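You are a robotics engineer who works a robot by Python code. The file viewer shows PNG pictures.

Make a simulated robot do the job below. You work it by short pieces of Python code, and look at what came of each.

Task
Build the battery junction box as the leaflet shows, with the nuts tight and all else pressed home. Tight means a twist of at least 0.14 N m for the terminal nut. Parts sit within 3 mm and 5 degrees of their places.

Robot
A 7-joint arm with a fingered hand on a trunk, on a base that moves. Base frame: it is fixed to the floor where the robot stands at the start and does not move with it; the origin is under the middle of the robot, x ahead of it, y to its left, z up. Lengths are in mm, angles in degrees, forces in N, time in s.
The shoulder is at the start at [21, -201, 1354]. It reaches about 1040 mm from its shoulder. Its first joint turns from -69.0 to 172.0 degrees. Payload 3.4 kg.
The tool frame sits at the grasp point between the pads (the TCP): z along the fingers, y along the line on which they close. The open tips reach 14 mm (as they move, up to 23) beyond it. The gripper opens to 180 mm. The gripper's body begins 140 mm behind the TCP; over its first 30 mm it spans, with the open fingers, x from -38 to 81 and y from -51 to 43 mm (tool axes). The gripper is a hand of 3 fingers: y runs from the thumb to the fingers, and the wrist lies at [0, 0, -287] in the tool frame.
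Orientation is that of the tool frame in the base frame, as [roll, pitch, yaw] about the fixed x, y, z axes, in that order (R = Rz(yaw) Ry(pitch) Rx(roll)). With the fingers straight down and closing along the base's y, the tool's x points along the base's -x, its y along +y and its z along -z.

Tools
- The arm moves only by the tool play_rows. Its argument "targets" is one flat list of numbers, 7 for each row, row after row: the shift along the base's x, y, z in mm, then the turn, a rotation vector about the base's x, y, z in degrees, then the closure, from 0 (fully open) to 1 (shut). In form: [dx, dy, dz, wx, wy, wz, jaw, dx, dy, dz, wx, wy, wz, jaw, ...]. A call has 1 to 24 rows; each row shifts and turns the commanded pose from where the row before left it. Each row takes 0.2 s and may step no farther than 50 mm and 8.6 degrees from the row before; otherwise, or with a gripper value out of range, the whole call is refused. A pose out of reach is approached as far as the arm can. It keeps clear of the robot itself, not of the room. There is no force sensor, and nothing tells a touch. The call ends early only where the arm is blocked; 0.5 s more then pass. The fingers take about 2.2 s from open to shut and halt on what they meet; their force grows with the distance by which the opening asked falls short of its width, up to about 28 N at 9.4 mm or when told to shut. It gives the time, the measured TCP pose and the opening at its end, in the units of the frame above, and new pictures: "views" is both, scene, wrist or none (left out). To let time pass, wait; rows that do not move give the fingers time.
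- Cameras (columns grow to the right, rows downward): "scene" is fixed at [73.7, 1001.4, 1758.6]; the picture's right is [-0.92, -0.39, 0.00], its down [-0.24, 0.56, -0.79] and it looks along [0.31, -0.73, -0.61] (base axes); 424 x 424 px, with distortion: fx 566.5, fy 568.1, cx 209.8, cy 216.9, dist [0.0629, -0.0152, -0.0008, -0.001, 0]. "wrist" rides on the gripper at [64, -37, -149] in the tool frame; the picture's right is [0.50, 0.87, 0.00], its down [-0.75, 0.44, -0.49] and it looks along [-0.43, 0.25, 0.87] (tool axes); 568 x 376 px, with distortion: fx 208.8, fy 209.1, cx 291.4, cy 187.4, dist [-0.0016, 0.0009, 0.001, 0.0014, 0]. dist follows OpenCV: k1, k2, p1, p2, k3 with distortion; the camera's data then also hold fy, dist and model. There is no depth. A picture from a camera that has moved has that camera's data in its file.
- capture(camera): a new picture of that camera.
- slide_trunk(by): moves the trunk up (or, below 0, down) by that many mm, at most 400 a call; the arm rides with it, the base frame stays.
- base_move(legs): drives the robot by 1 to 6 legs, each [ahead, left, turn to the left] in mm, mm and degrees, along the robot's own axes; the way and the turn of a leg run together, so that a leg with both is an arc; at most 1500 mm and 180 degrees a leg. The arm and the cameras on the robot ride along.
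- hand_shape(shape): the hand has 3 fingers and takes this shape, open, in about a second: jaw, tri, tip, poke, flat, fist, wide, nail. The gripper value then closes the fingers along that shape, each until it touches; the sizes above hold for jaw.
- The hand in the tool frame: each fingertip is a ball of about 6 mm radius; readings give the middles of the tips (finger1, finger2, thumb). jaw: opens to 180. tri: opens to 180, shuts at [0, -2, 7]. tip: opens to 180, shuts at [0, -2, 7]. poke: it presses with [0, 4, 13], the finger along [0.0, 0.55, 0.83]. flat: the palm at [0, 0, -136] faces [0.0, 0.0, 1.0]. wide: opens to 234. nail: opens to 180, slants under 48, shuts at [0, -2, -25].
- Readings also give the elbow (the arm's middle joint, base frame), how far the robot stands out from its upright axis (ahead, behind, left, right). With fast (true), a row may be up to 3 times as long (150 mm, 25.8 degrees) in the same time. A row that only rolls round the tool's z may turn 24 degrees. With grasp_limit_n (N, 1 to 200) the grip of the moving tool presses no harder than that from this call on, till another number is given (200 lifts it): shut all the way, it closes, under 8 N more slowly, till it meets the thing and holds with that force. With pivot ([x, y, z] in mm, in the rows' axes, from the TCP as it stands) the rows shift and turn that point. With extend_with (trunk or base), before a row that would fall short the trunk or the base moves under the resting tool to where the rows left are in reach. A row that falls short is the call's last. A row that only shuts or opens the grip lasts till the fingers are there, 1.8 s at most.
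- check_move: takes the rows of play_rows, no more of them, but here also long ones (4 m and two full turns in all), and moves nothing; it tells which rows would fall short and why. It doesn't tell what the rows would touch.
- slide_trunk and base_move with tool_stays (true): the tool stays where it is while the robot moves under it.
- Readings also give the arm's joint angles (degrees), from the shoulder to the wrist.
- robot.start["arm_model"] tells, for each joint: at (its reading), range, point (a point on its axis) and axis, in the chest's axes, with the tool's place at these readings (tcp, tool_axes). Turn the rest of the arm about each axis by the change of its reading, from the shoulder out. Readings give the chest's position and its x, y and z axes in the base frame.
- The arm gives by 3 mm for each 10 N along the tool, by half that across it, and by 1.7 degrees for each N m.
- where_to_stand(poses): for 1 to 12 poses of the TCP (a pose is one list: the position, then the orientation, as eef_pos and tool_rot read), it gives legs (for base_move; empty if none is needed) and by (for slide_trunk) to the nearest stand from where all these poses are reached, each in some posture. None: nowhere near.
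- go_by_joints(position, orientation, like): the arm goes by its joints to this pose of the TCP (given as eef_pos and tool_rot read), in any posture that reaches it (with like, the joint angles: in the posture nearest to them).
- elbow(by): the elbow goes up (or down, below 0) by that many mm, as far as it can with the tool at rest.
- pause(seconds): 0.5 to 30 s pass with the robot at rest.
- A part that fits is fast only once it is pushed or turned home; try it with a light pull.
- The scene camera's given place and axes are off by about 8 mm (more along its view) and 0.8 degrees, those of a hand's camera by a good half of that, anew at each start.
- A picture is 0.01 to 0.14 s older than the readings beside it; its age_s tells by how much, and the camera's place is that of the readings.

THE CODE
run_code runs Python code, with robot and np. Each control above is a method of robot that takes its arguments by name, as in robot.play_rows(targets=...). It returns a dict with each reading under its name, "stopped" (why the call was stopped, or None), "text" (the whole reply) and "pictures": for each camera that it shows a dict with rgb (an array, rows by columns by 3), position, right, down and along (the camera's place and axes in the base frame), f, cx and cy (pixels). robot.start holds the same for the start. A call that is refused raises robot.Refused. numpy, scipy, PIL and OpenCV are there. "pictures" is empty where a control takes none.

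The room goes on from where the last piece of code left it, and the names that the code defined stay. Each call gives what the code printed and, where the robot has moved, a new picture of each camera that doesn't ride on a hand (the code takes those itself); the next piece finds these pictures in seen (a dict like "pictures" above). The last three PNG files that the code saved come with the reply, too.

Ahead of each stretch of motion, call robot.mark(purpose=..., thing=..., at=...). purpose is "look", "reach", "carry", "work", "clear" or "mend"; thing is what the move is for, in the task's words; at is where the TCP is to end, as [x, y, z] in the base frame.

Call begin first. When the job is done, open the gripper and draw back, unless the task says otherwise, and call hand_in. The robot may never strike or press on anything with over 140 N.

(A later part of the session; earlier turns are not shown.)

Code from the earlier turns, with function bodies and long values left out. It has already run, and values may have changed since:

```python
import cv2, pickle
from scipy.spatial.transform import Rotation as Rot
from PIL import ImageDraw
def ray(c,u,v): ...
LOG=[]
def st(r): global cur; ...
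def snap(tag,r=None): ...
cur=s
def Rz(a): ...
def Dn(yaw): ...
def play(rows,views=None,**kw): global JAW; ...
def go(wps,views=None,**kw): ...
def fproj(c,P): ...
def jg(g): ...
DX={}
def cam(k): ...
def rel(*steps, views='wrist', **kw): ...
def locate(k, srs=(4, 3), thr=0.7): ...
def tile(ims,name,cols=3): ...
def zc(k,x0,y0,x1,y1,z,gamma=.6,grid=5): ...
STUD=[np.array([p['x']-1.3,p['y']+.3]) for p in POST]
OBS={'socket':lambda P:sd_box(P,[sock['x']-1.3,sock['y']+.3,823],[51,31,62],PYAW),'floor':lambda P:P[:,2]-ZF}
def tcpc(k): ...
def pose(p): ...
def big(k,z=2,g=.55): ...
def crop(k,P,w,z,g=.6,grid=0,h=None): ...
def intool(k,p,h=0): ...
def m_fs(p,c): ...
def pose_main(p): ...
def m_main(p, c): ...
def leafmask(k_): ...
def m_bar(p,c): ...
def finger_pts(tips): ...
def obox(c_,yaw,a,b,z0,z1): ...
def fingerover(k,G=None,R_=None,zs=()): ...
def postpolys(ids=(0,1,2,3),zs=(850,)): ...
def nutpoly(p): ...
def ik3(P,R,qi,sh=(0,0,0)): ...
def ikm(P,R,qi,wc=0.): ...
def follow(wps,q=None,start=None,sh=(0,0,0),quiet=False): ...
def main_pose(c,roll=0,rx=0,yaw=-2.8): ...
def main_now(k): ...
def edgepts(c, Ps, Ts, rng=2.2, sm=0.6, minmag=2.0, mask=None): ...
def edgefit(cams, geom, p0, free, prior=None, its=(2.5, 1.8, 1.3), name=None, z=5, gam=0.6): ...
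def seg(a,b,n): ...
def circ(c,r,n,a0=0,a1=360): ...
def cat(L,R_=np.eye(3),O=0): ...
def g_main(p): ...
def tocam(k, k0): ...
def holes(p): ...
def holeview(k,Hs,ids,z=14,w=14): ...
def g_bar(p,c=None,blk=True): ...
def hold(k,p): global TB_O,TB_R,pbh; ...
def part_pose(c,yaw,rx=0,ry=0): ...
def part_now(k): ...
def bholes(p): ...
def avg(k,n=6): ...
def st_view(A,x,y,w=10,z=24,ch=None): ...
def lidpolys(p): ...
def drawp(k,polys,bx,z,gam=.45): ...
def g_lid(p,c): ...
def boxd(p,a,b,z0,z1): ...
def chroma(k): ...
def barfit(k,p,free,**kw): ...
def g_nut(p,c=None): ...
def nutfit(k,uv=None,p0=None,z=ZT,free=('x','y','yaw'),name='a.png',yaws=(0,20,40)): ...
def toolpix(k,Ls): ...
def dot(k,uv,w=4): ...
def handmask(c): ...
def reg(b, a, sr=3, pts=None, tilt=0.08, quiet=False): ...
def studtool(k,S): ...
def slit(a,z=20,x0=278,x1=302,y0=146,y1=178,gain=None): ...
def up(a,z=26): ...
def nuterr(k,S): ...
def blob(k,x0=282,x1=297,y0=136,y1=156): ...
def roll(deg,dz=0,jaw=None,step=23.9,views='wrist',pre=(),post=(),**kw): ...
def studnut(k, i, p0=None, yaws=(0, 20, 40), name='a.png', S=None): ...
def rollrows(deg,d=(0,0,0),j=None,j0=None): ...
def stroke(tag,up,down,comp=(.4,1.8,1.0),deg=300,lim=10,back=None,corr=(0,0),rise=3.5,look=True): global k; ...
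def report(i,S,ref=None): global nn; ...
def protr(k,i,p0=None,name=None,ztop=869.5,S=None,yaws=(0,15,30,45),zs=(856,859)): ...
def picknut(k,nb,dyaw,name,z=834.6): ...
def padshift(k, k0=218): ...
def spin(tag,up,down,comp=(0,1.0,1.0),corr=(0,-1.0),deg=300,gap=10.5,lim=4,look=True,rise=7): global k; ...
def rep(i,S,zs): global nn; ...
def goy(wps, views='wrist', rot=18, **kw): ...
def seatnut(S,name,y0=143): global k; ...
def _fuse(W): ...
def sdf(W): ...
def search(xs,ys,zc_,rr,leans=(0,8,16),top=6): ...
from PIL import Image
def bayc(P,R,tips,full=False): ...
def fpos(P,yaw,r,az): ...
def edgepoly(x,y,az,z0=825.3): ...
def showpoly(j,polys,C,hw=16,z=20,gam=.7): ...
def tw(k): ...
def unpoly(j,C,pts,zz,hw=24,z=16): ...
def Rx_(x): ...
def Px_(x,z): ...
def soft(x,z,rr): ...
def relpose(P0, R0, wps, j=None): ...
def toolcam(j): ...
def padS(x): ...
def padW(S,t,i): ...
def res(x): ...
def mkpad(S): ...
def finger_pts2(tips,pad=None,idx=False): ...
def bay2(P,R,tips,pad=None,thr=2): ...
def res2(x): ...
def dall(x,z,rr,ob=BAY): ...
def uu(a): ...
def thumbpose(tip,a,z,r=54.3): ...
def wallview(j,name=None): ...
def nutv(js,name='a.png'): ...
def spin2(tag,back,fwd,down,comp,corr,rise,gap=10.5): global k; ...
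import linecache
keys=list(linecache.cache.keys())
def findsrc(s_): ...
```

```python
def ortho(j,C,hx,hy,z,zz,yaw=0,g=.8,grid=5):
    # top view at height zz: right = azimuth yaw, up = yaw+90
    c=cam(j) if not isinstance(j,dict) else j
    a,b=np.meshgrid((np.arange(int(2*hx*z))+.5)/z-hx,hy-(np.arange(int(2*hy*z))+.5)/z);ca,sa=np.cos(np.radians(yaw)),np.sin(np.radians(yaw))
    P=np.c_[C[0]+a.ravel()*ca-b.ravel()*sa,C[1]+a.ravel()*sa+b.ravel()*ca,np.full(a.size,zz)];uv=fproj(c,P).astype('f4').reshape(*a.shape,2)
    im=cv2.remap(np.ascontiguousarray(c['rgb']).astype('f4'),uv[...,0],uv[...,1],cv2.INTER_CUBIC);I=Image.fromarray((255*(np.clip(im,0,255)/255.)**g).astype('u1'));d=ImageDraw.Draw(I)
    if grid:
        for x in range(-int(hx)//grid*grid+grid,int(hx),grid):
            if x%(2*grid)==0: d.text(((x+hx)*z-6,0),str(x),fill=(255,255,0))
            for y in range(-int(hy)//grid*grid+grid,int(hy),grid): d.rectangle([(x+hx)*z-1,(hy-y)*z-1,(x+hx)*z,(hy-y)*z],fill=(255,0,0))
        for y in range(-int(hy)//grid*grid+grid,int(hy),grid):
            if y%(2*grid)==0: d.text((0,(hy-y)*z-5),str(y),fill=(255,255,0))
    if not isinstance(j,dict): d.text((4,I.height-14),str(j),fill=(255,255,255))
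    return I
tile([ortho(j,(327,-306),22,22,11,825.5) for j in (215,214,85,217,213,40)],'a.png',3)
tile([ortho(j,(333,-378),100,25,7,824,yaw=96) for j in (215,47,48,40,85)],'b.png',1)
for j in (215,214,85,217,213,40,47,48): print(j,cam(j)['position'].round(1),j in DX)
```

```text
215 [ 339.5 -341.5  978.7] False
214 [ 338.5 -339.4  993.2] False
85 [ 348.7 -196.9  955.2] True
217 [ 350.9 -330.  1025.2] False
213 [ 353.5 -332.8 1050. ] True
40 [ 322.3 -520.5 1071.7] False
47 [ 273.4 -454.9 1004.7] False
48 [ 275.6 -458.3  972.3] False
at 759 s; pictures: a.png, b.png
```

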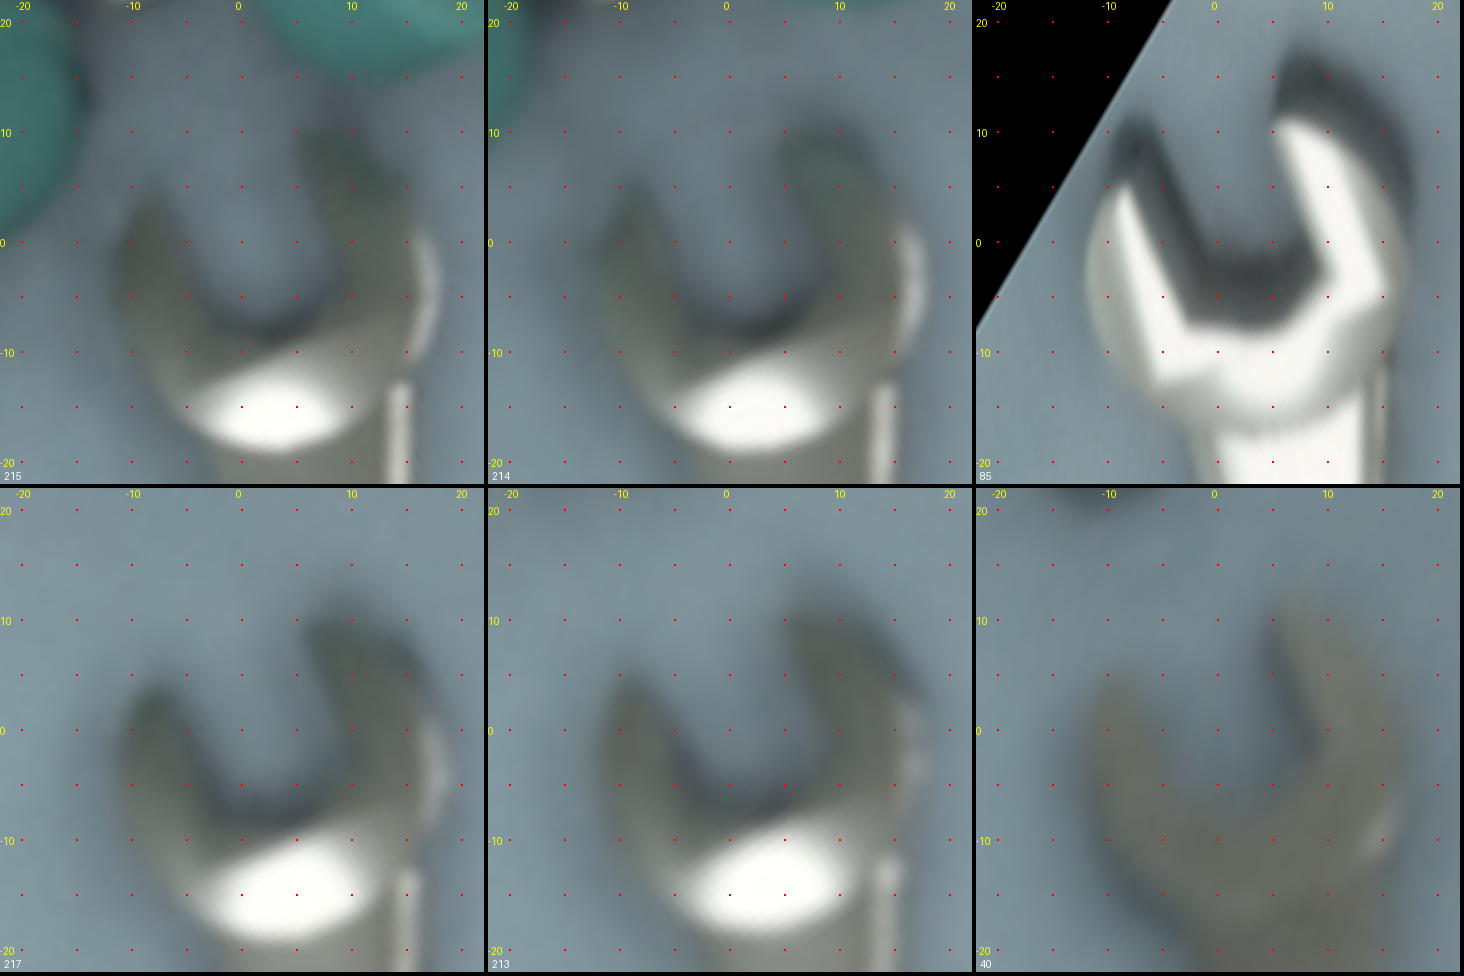

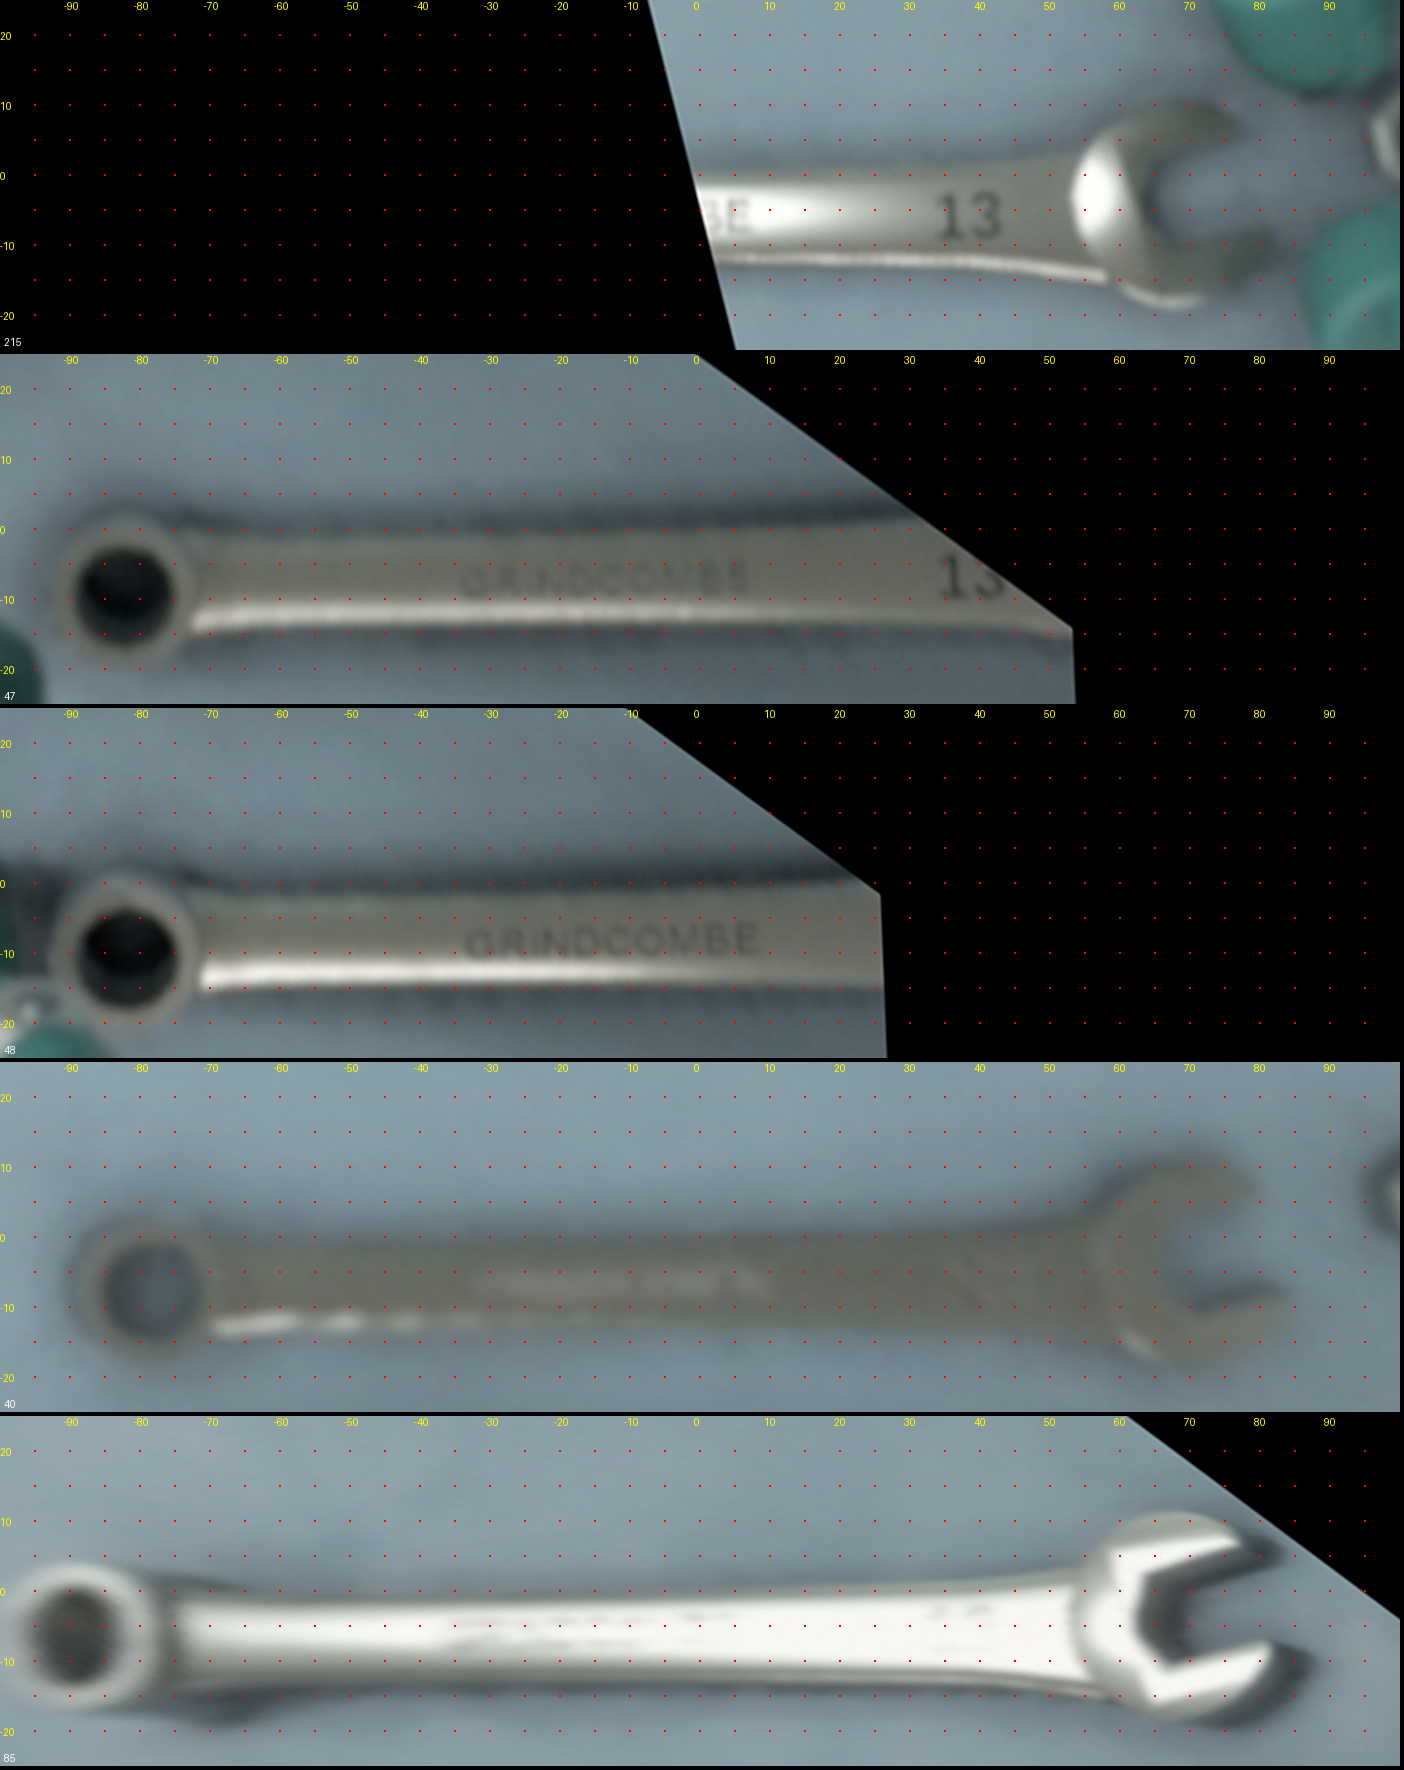

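```python
tile([ortho(j,(385,-385),120,45,5,826,yaw=96,grid=10) for j in (215,47,85,40)],'a.png',1)
c=toolcam(373)
def onplane(c,u,v,n):
    d=ray(c,u,v);o=np.array(c['position'],float);return o-d*(o@n)/(d@n)
I=zc(373,0,120,300,200,5,.7,10);I.save('b.png')
for u,v in [(48,153),(70,158),(213,177),(240,175),(265,178),(240,156),(240,188),(150,165),(150,188),(80,180)]:
    print((u,v),onplane(c,u,v,np.array([1.,0,0])).round(1))
print(list(OBS.keys()) if isinstance(OBS,dict) else [o[0] for o in OBS])
```

```text
(48, 153) [  0.  -90.4 -80.3]
(70, 158) [  0.  -85.6 -78.6]
(213, 177) [ -0.  -44.1 -52.5]
(240, 175) [  0.  -32.6 -38.9]
(265, 178) [  0.  -18.  -28.6]
(240, 156) [  0.  -37.6 -16.1]
(240, 188) [  0.  -29.9 -51.3]
(150, 165) [  0.  -67.6 -64.3]
(150, 188) [  0.  -60.4 -77.3]
(80, 180) [ -0.  -76.7 -86.2]
['socket', 'floor', 'post1', 'stud1', 'post2', 'stud2', 'post3', 'stud3', 'post4', 'stud4', 'contL', 'contR', 'wN', 'wF', 'wL', 'wR', 'block', 'cube', 'fuses', 'lid', 'cover', 'bar12', 'blk12', 'bar34', 'blk34', 'pur', 'purp', 'yel', 'yelp', 'cLp', 'cRp', 'brk', 'mfuse', 'tab']
at 759 s; pictures: a.png, b.png
```

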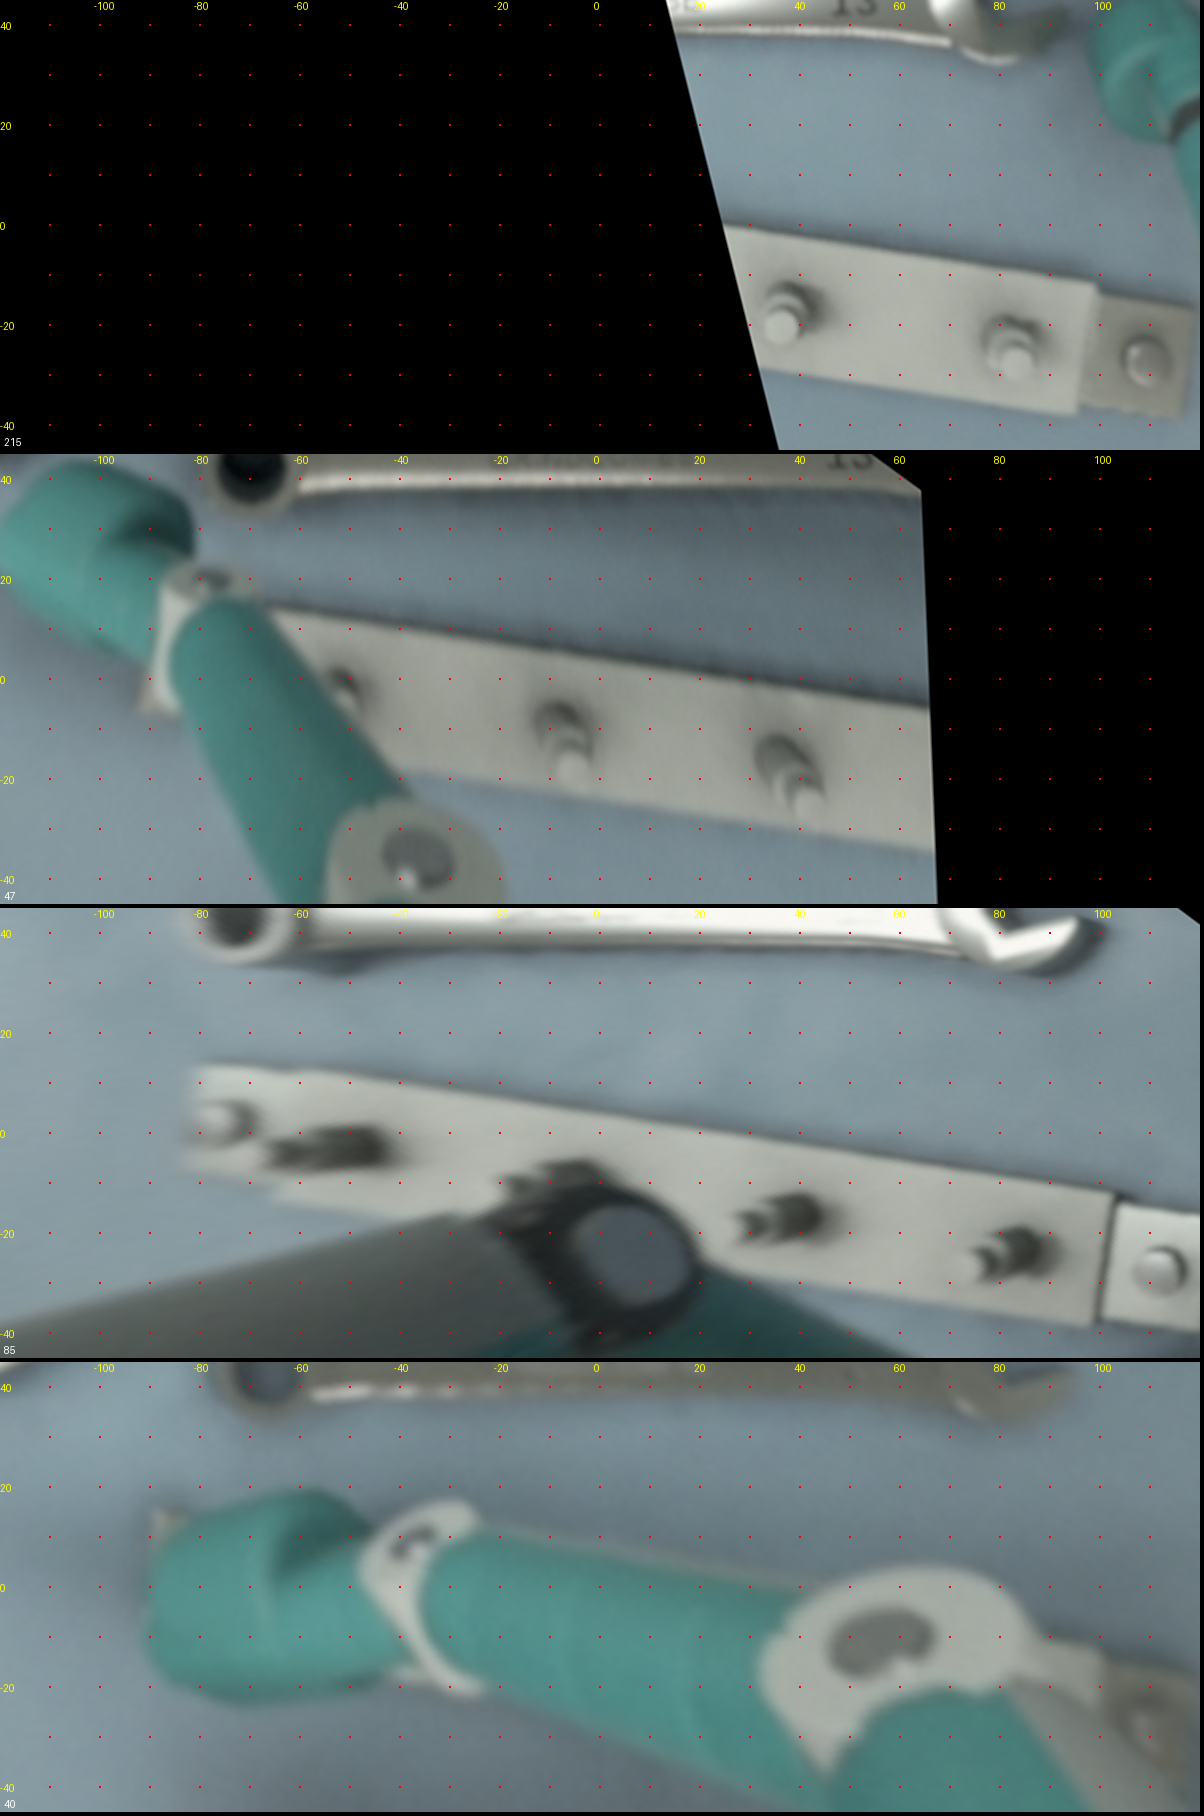

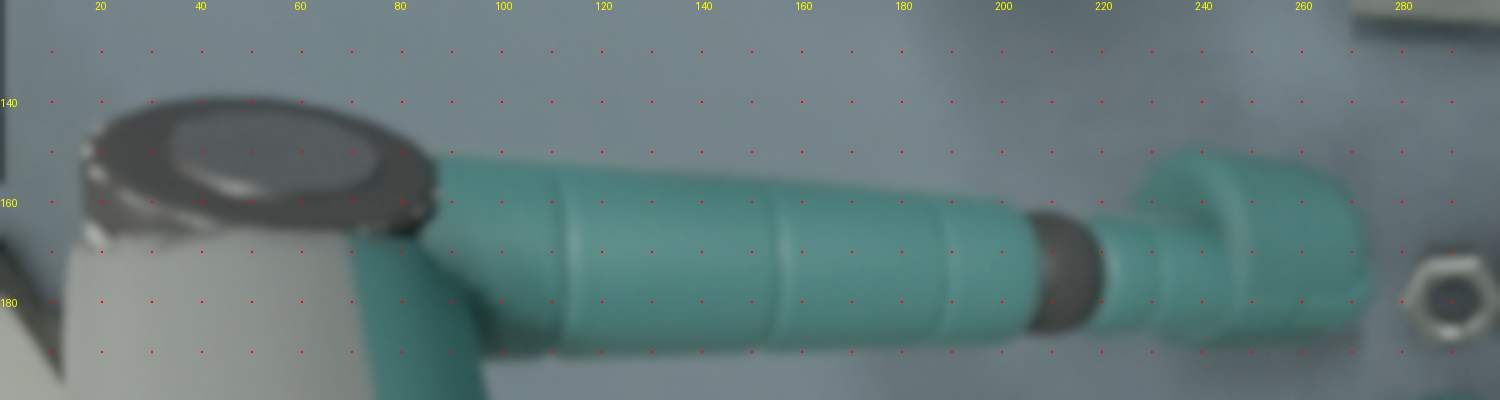

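```python
WG=np.array([339.3,-377.3]);Tp=WG-5.7*uu(8)[:2]
print(Tp,cur['chest'] if 'chest' in cur else [n for n in cur])
wps=[('up',[396,45,900],Dn(62)),('hover',[*Tp,870],Dn(38)),('down',[*Tp,802],Dn(38)),('lift',[*Tp,890],Dn(38))]
for i,yw in enumerate((95,150,210,269)): wps.append(('t%d'%yw,[330,-378+(i+1)*115,895],Dn(yw)))
for i in range(4): wps.append(('n%d'%(i+1),[STUD[i][0]-80,STUD[i][1]+40,840],Dn(269)))
follow(wps)
```

```text
[ 333.7 -378.1] ['stopped', 'text', 'time', 'eef_pos', 'tool_rot', 'finger_gap', 'shape', 'fingertips', 'joint angles', 'elbow', 'trunk travel left (down, up)', 'robot x, y, heading', 'stands out', 'chest position', 'chest axes', 'pictures']
  up           [  35.   21.  -58.  110.   42. -108.   95.] err 0.0
  hover        [  2.  69. -26. 113.  61. -78.  84.] err 0.0
  down         [  3.  62. -31. 105.  55. -74.  81.] err 0.0
  lift         [  3.  71. -25. 115.  63. -79.  85.] err 0.0
  t95          [ 14.  64. -39. 125.  56. -87.  43.] err 0.0
  t150         [ 26.  53. -55. 128.  51. -94.   2.] err 0.0
  t210         [ 39.  41. -71. 126.  50. -97. -44.] err 0.0
  t269         [ 50.  27. -84. 119.  53. -95. -90.] err 0.0
  n1           [ 47.  25. -88. 114.  47. -90. -90.] err 0.0
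  n2           [ 46.  35. -88. 120.  47. -88. -94.] err 0.0
  n3           [ 45.  47. -87. 124.  47. -83. -99.] err 0.0
  n4           [  44.   57.  -86.  126.   49.  -77. -106.] err 0.0
at 759 s; pictures: none, as the robot has not moved
```

```python
robot.mark(purpose='reach',thing='wrench',at=[333.7,-378.1,802])
r=go([([396,45,903],Dn(63),jg(24),25),([355,-235,903],Dn(46),jg(50),48),([*Tp,872],Dn(38),0.0,36)],None,grasp_limit_n=15)
r=robot.hand_shape(shape='nail');st(r);JAW=0
snap('over wrench');k=len(LOG)-1;avg(k,4);locate(k);print(tcpc(k)[0])
big(k,2,.7).save('a.png');ortho(k,(333,-378),100,25,7,824,yaw=96).save('b.png')
```

```text
t 762.1 pos [333.4, -378.4, 872.3] rot [-179.7, 0.0, 37.8] gap 135.8 stop None q [18.8, 76.2, -48.1, 115.3, 64.6, -70.9, 90.0]
   tips [[64.3, 36.8, 8.6], [-63.1, 37.4, 7.7], [0.1, -73.6, 6.9]]
t 763.3 pos [333.5, -378.3, 872.1] rot [-179.7, 0.0, 37.8] gap 180.0 stop None q [18.8, 76.2, -48.1, 115.3, 64.5, -71.0, 90.1]
   tips [[82.8, 47.8, 9.0], [-82.9, 48.1, 7.4], [-0.6, -96.1, 7.2]]
pic 406 over wrench [ 360.6 -309.7 1020.6]
locate 406 [-0.13, -1.08, 0.25, 0.07, -0.02, -0.01] cube:0.1
[ 332.5 -376.3  870. ]
at 763 s; pictures: scene, a.png, b.png
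```

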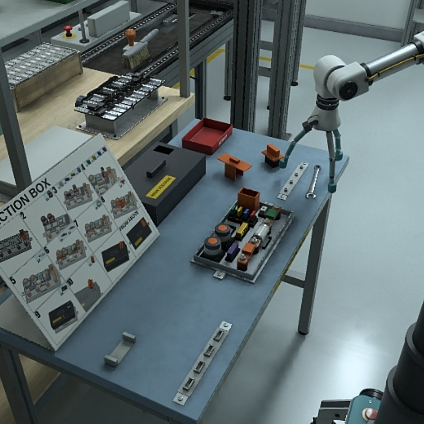

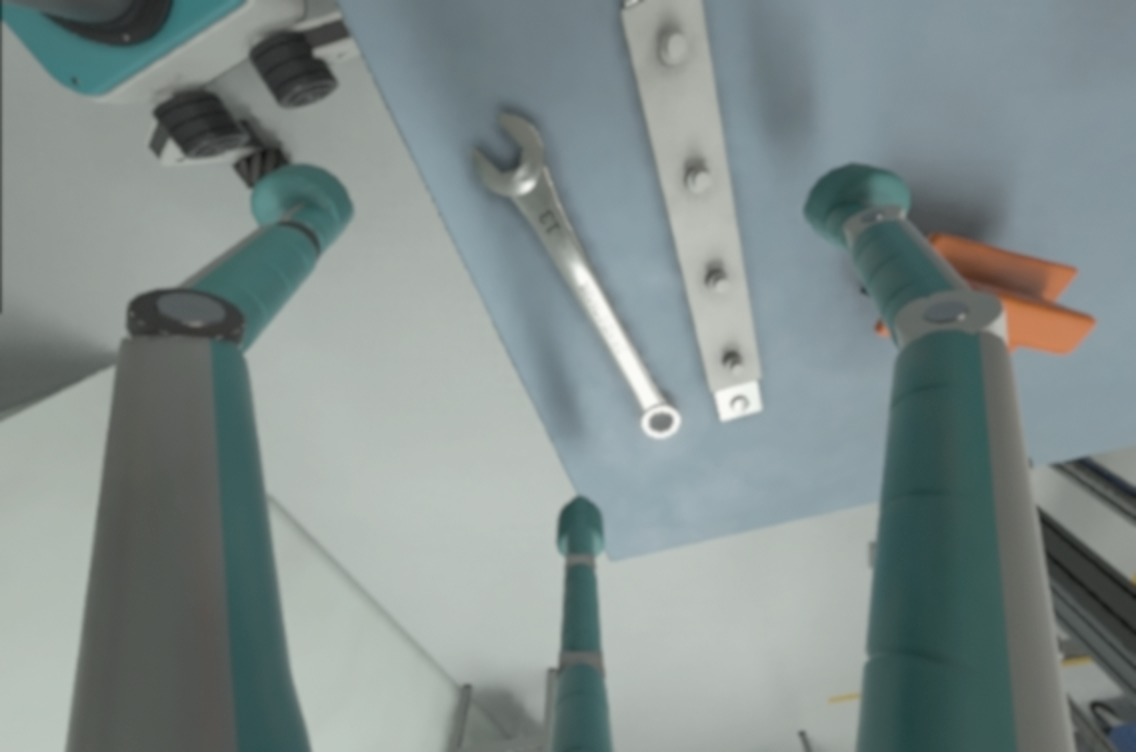

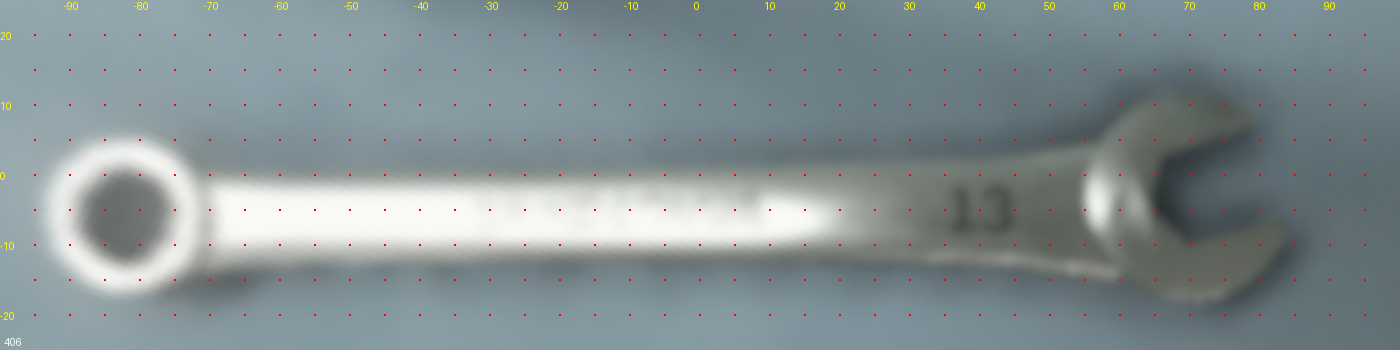

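```python
rows=[[0,0,-3,0,0,-.12,jg(40)]]*8
r=play(rows,'wrist',grasp_limit_n=15)
print(cur['fingertips'])
if np.array(cur['fingertips'])[:,2].max()<-18:
    r=rel((0,0,-36,0,None,3))
snap('wrench low',r);k=len(LOG)-1;avg(k,3);print(tcpc(k)[0])
big(k,2,.7).save('a.png');ortho(k,(333,-378),100,35,7,824,yaw=96).save('b.png')
```

```text
t 765.4 pos [333.2, -378.3, 849.1] rot [-180.0, 0.1, 36.9] gap 44.3 stop None q [17.8, 74.2, -49.0, 113.0, 62.2, -69.7, 90.8]
   tips [[24.5, 15.5, -23.5], [-23.5, 13.4, -24.7], [0.1, -28.0, -25.2]]
[[24.5, 15.5, -23.5], [-23.5, 13.4, -24.7], [0.1, -28.0, -25.2]]
t 766.6 pos [333.0, -378.4, 810.5] rot [-180.0, 0.2, 37.0] gap 40.2 stop None q [16.5, 70.6, -50.4, 108.5, 59.2, -67.5, 89.7]
   tips [[22.5, 12.7, -24.0], [-23.8, 12.4, -25.3], [-0.4, -27.3, -24.6]]
pic 407 wrench low [ 363.  -309.6  960.1]
[ 333.8 -377.8  810.8]
at 767 s; pictures: scene, a.png, b.png
```

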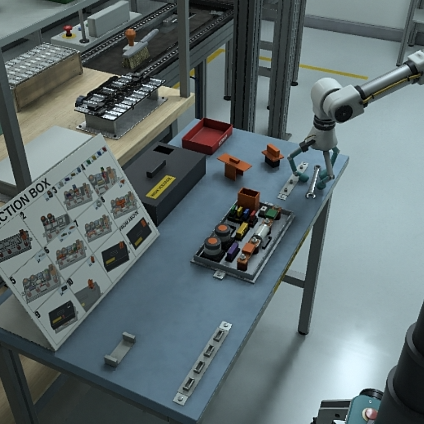

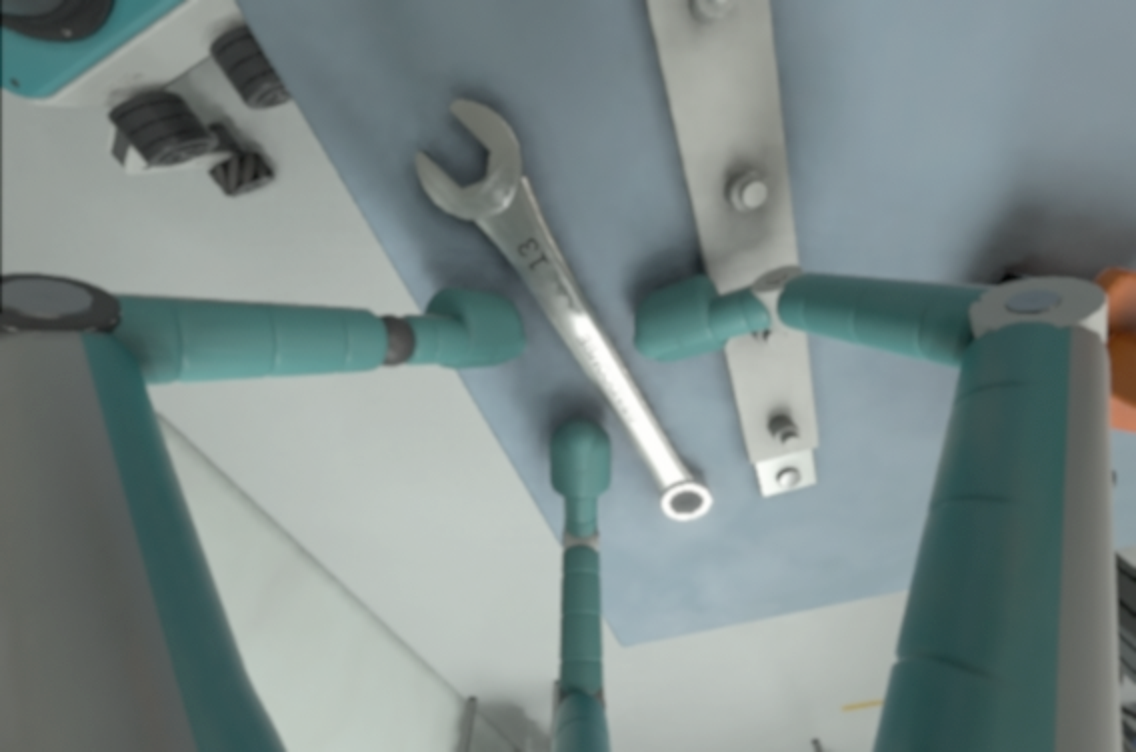

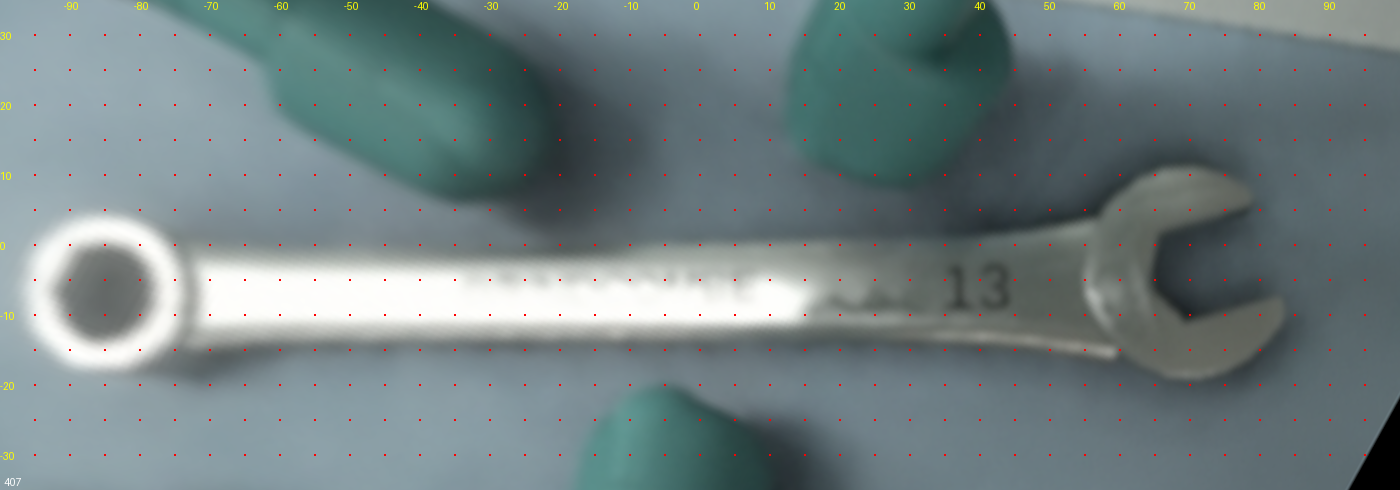

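```python
HS=[17,22,30,45,68,100,125,135];HW=np.array([8.7,8.0,7.2,6.8,6.4,6.1,6.1,6.6])
def g_wr(p,c=None,parts='hjsr'):
    R_,O=pose(p);L=[];Rj=Rz(p['ja']);h=p['h'];w=p['w']/2;rh=p['rh']
    cl=R_.T@(np.array(c['position'])-O) if c is not None else np.array([0,0,1e3])
    if 'h' in parts:
        for a0,a1 in ((40,125),(-125,-40)):
            P,T=circ((0,0,0),rh,14,a0+p['ja'],a1+p['ja']);P[:,2]=h-.5;L.append((P,T))
    if 'j' in parts:
        for s_ in (1,-1): P,T=seg((0,s_*w,h-.3),(10,s_*w,h-.3),9);L.append((P@Rj.T,T@Rj.T))
    if 's' in parts:
        for s_ in (1,-1):
            ss=np.linspace(19,132,30);P=np.c_[-ss,s_*(np.interp(ss,HS,HW)+p['dw']),ss*0+h/2+1];L.append((P,np.tile([1.,0,0],(len(ss),1))))
    if 'r' in parts:
        L.append(circ((-p['L'],0,p['hr']),p['ri'],16));L.append(circ((-p['L'],0,p['hr']-.5),p['ro'],12,50,310))
    return cat(L,R_,O)
wr=dict(x=329.8,y=-308.2,z=819.5,yaw=97.2,rx=0,ry=0,ja=15,h=6,w=13.7,rh=14.7,dw=0,L=150,hr=8.5,ri=6.8,ro=10.3)
c=cam(407)
wr=edgefit([c],lambda p,i:g_wr(p,c),wr,['x','y','yaw','L'],its=(3,2))
wr=edgefit([c],lambda p,i:g_wr(p,c),wr,['x','y','yaw','L','ja','w','rh','dw','ri','ro'],its=(1.8,1.3),name='a.png',z=5)
for j in (406,215,214,85):
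    c=cam(j);print(j,end=' ');q=edgefit([c],lambda p,i:g_wr(p,c,'hjs' if j in(215,214) else 'hjsr'),wr,['x','y','yaw','ja','w','rh'],its=(3,2,1.3))
print(intool(407,wr))
```

```text
x=329.96(0.10) y=-308.14(0.14) yaw=97.28(0.06) L=150.38(0.22) med 0.23
x=330.01(0.07) y=-308.41(0.13) yaw=97.23(0.06) L=150.22(0.23) ja=14.64(0.76) w=13.42(0.12) rh=14.93(0.06) dw=-0.79(0.10) ri=6.78(0.14) ro=10.57(0.20) med 0.09
406 x=328.92(0.14) y=-307.94(0.23) yaw=97.12(0.10) ja=16.77(1.56) w=13.64(0.22) rh=14.85(0.15) med 0.16
215 x=329.94(0.11) y=-309.82(0.28) yaw=98.15(0.12) ja=11.53(1.71) w=11.20(0.27) rh=15.02(0.12) med 0.08
214 x=329.69(0.14) y=-309.48(0.25) yaw=98.42(0.13) ja=14.68(1.62) w=11.18(0.31) rh=15.08(0.12) med 0.02
85 x=329.50(0.06) y=-309.46(0.13) yaw=97.44(0.08) ja=11.68(0.79) w=14.71(0.17) rh=14.59(0.06) med 0.10
[ 38.7 -57.6  -8.9]
at 767 s; pictures: a.png
```

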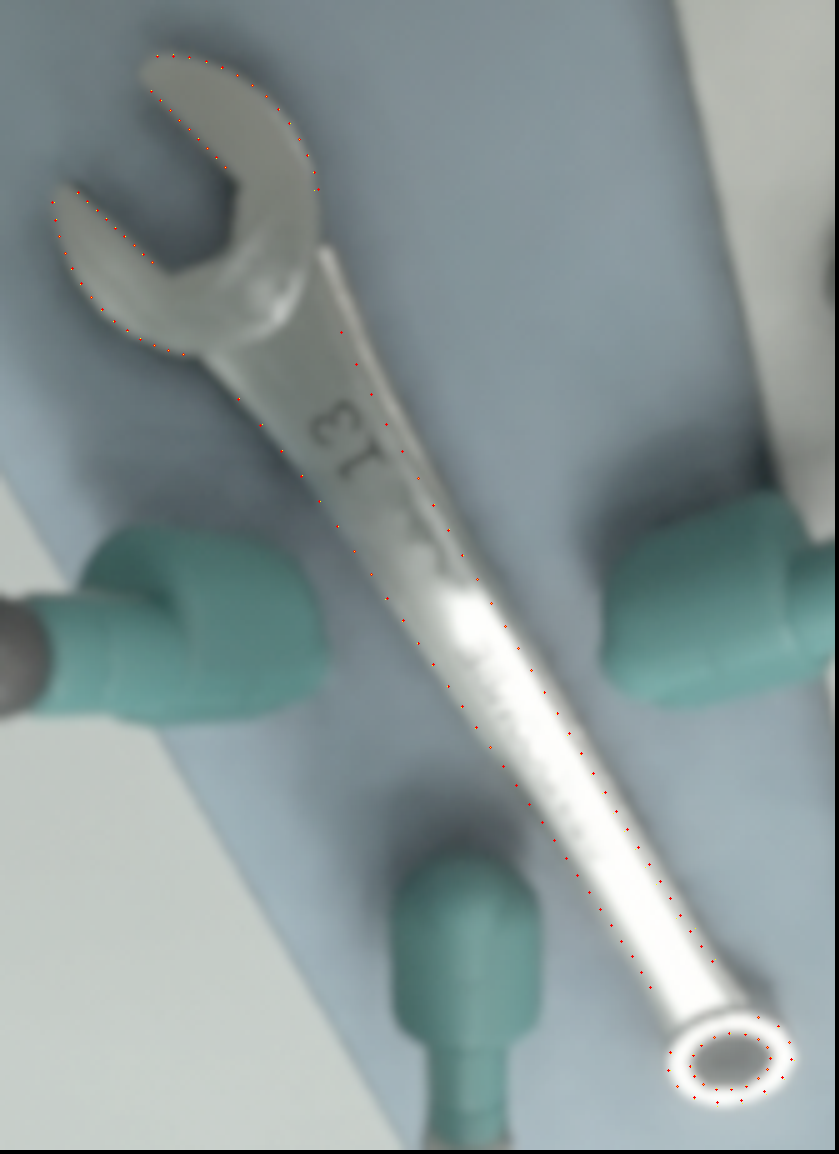

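```python
wr['dw']=-.3;wr['ja']=15
r=rel((0,0,-7,0,jg(37),1),(0,0,-4.5,0,jg(35),2));snap('wrench nails down',r);k=len(LOG)-1;print(tcpc(k)[0])
r=rel((0,0,0,0,1.0,1),grasp_limit_n=5);snap('wrench closed',r);k=len(LOG)-1;avg(k,3)
tile([zc(j,190,30,370,270,4,.7,0) for j in (k-1,k)],'a.png',2)
```

```text
t 767.6 pos [334.6, -377.4, 802.3] rot [-180.0, 0.1, 37.0] gap 36.0 stop None q [16.4, 69.5, -50.7, 107.3, 58.6, -67.0, 89.3]
   tips [[21.3, 12.6, -25.1], [-21.5, 11.7, -25.1], [0.6, -23.7, -24.7]]
pic 408 wrench nails down [ 362.3 -308.8  951.2]
[ 333.3 -376.8  801.8]
t 769.1 pos [334.1, -377.6, 802.5] rot [179.9, 0.1, 37.0] gap 7.5 stop None q [16.3, 69.6, -50.7, 107.3, 58.5, -66.9, 89.4]
   tips [[15.3, 10.1, -23.4], [-6.8, 2.8, -24.5], [-0.1, -7.4, -25.0]]
pic 409 wrench closed [ 363.2 -310.2  951.7]
at 769 s; pictures: scene, a.png
```

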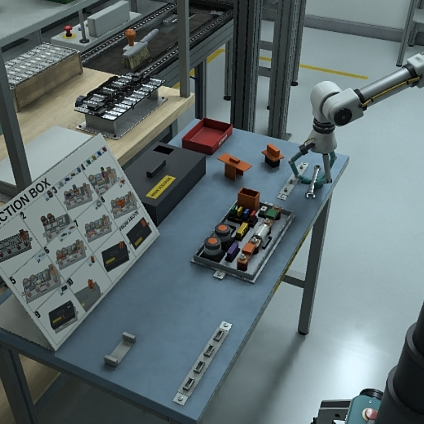

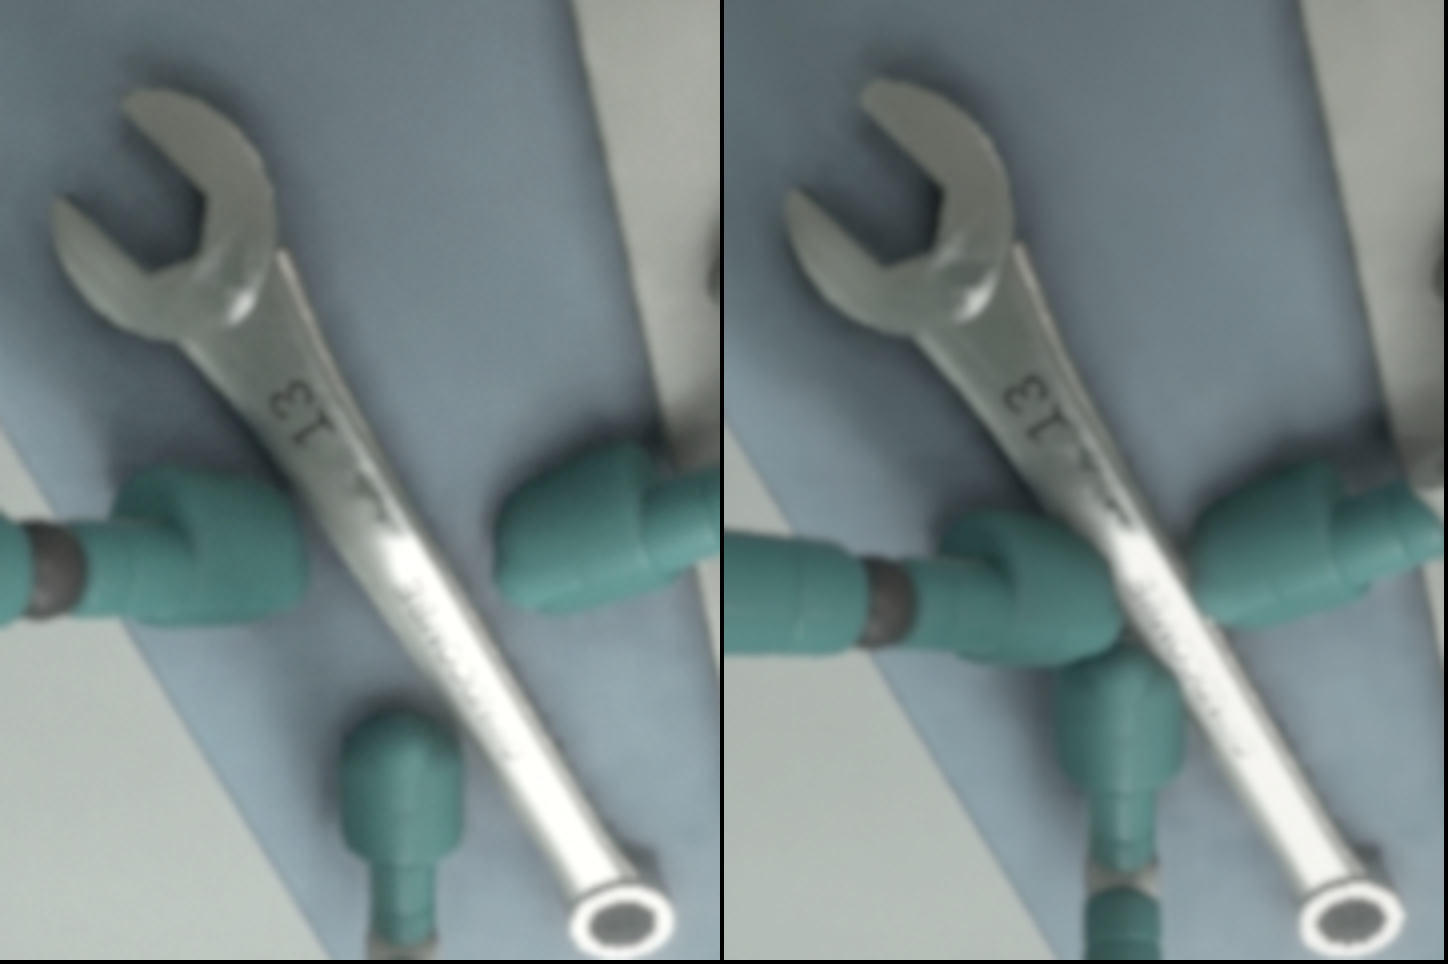

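```python
def wfit(k,p0,name=None,free=('x','y','z','yaw','ry'),prior=None,its=(3,2,1.3),parts='hjsr'):
    c=cam(k);print(k,end=' ');q=edgefit([c],lambda p,i:g_wr(p,c,parts),p0,list(free),prior=prior,its=its,name=name,z=4)
    P_,R_=tcpc(k);Rp,O=pose(q);ax=R_.T@Rp[:,0];print('   in tool: head',(R_.T@(O-P_)).round(1),'az %.1f'%np.degrees(np.arctan2(ax[1],ax[0])),'pitch(up+) %.1f'%-np.degrees(np.arcsin(ax[2])),'| TCP',P_.round(1));return q
w0=wfit(408,wr);reg(409,408,pts=[(np.array([398,-347,826.]),10),(np.array([393,-392,826.]),10),(np.array([402,-305,826.]),10),(np.array([388,-436,826.]),10)])
w1=wfit(409,w0,'b.png')
zc(409,255,145,320,215,14,.8,0).save('a.png')
```

```text
408 x=328.66(0.16) y=-308.94(0.14) z=819.25(0.50) yaw=97.32(0.08) ry=0.34(0.24) med 0.12
   in tool: head [ 37.1 -57.  -17.6] az -60.3 pitch(up+) -0.3 | TCP [ 333.3 -376.8  801.8]
reg: too few 1
409 x=331.14(0.16) y=-310.10(0.12) z=819.51(0.49) yaw=96.97(0.08) ry=0.32(0.24) med 0.12
   in tool: head [ 38.5 -56.4 -17.4] az -60.0 pitch(up+) -0.2 | TCP [ 334.3 -378.4  802.3]
at 769 s; pictures: b.png, a.png
```

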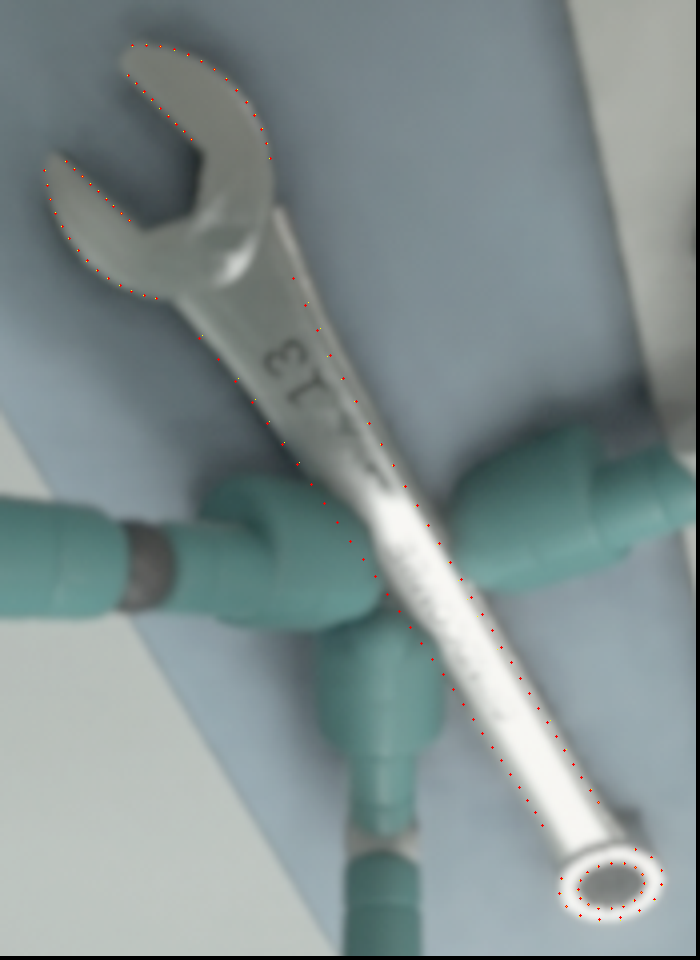

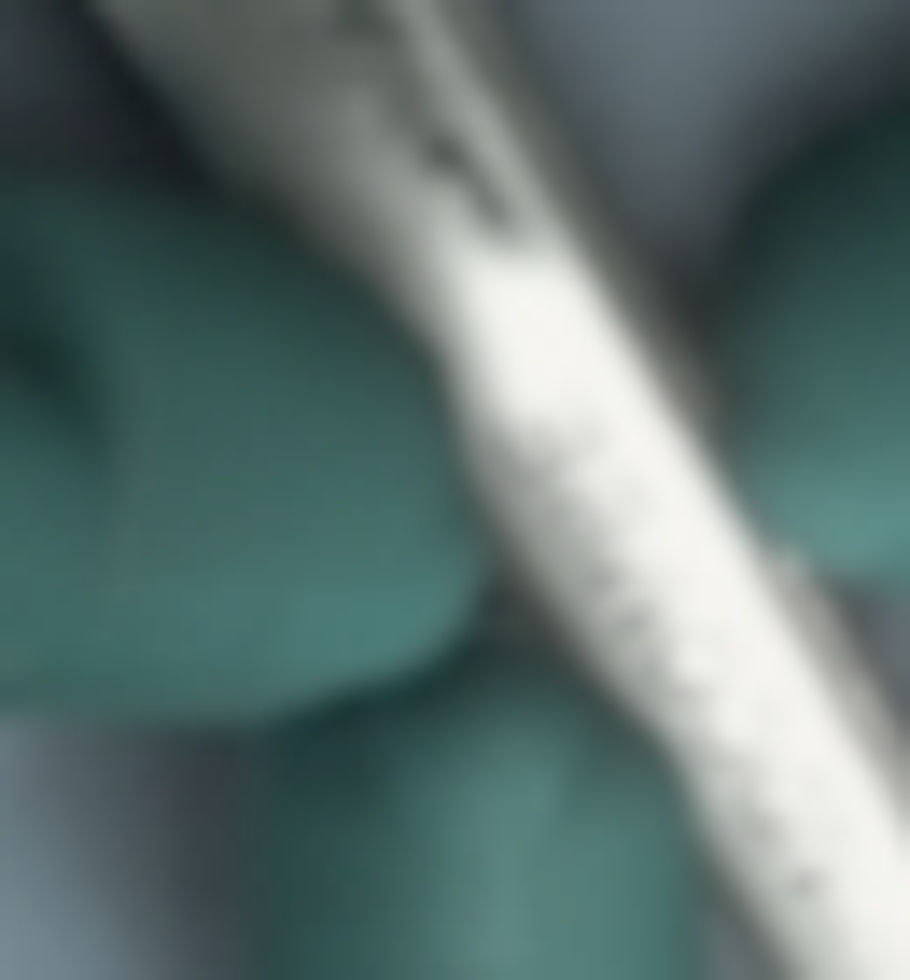

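```python
robot.mark(purpose='carry',thing='wrench',at=[318,94,840])
r=rel((0,0,4,0,None,1),(0,0,8,0,None,1));snap('wrench up',r);k=len(LOG)-1;avg(k,3)
def wcarry(j,q,k):
    # wrench pose in picture k if it kept its place in the hand since picture j
    Pj,Rj=tcpc(j);Pk,Rk=tcpc(k);Rp,O=pose(q);R2=Rk@Rj.T@Rp;O2=Pk+Rk@Rj.T@(O-Pj);yaw=np.degrees(np.arctan2(R2[1,0],R2[0,0]));rv=Rot.from_matrix(Rz(-yaw)@R2).as_rotvec(degrees=True)
    return dict(q,x=O2[0],y=O2[1],z=O2[2],yaw=yaw,rx=rv[0],ry=rv[1])
w2=wfit(k,wcarry(409,w1,k),'b.png')
tile([zc(j,190,30,370,290,4,.7,0) for j in (k-1,k)],'a.png',2)
```

```text
t 770.1 pos [333.5, -378.5, 812.4] rot [-180.0, 0.1, 36.9] gap 6.6 stop None q [16.4, 70.7, -50.2, 108.9, 59.2, -67.6, 89.9]
   tips [[15.9, 8.8, -25.2], [-6.6, 2.8, -25.0], [-0.4, -5.0, -25.5]]
pic 410 wrench up [ 362.  -310.   961.8]
410 x=330.55(0.17) y=-310.19(0.13) z=830.52(0.52) yaw=96.13(0.11) ry=-1.67(0.26) med 0.08
   in tool: head [ 38.8 -55.6 -18.2] az -59.2 pitch(up+) 1.7 | TCP [ 332.9 -377.9  812.4]
at 770 s; pictures: scene, b.png, a.png
```

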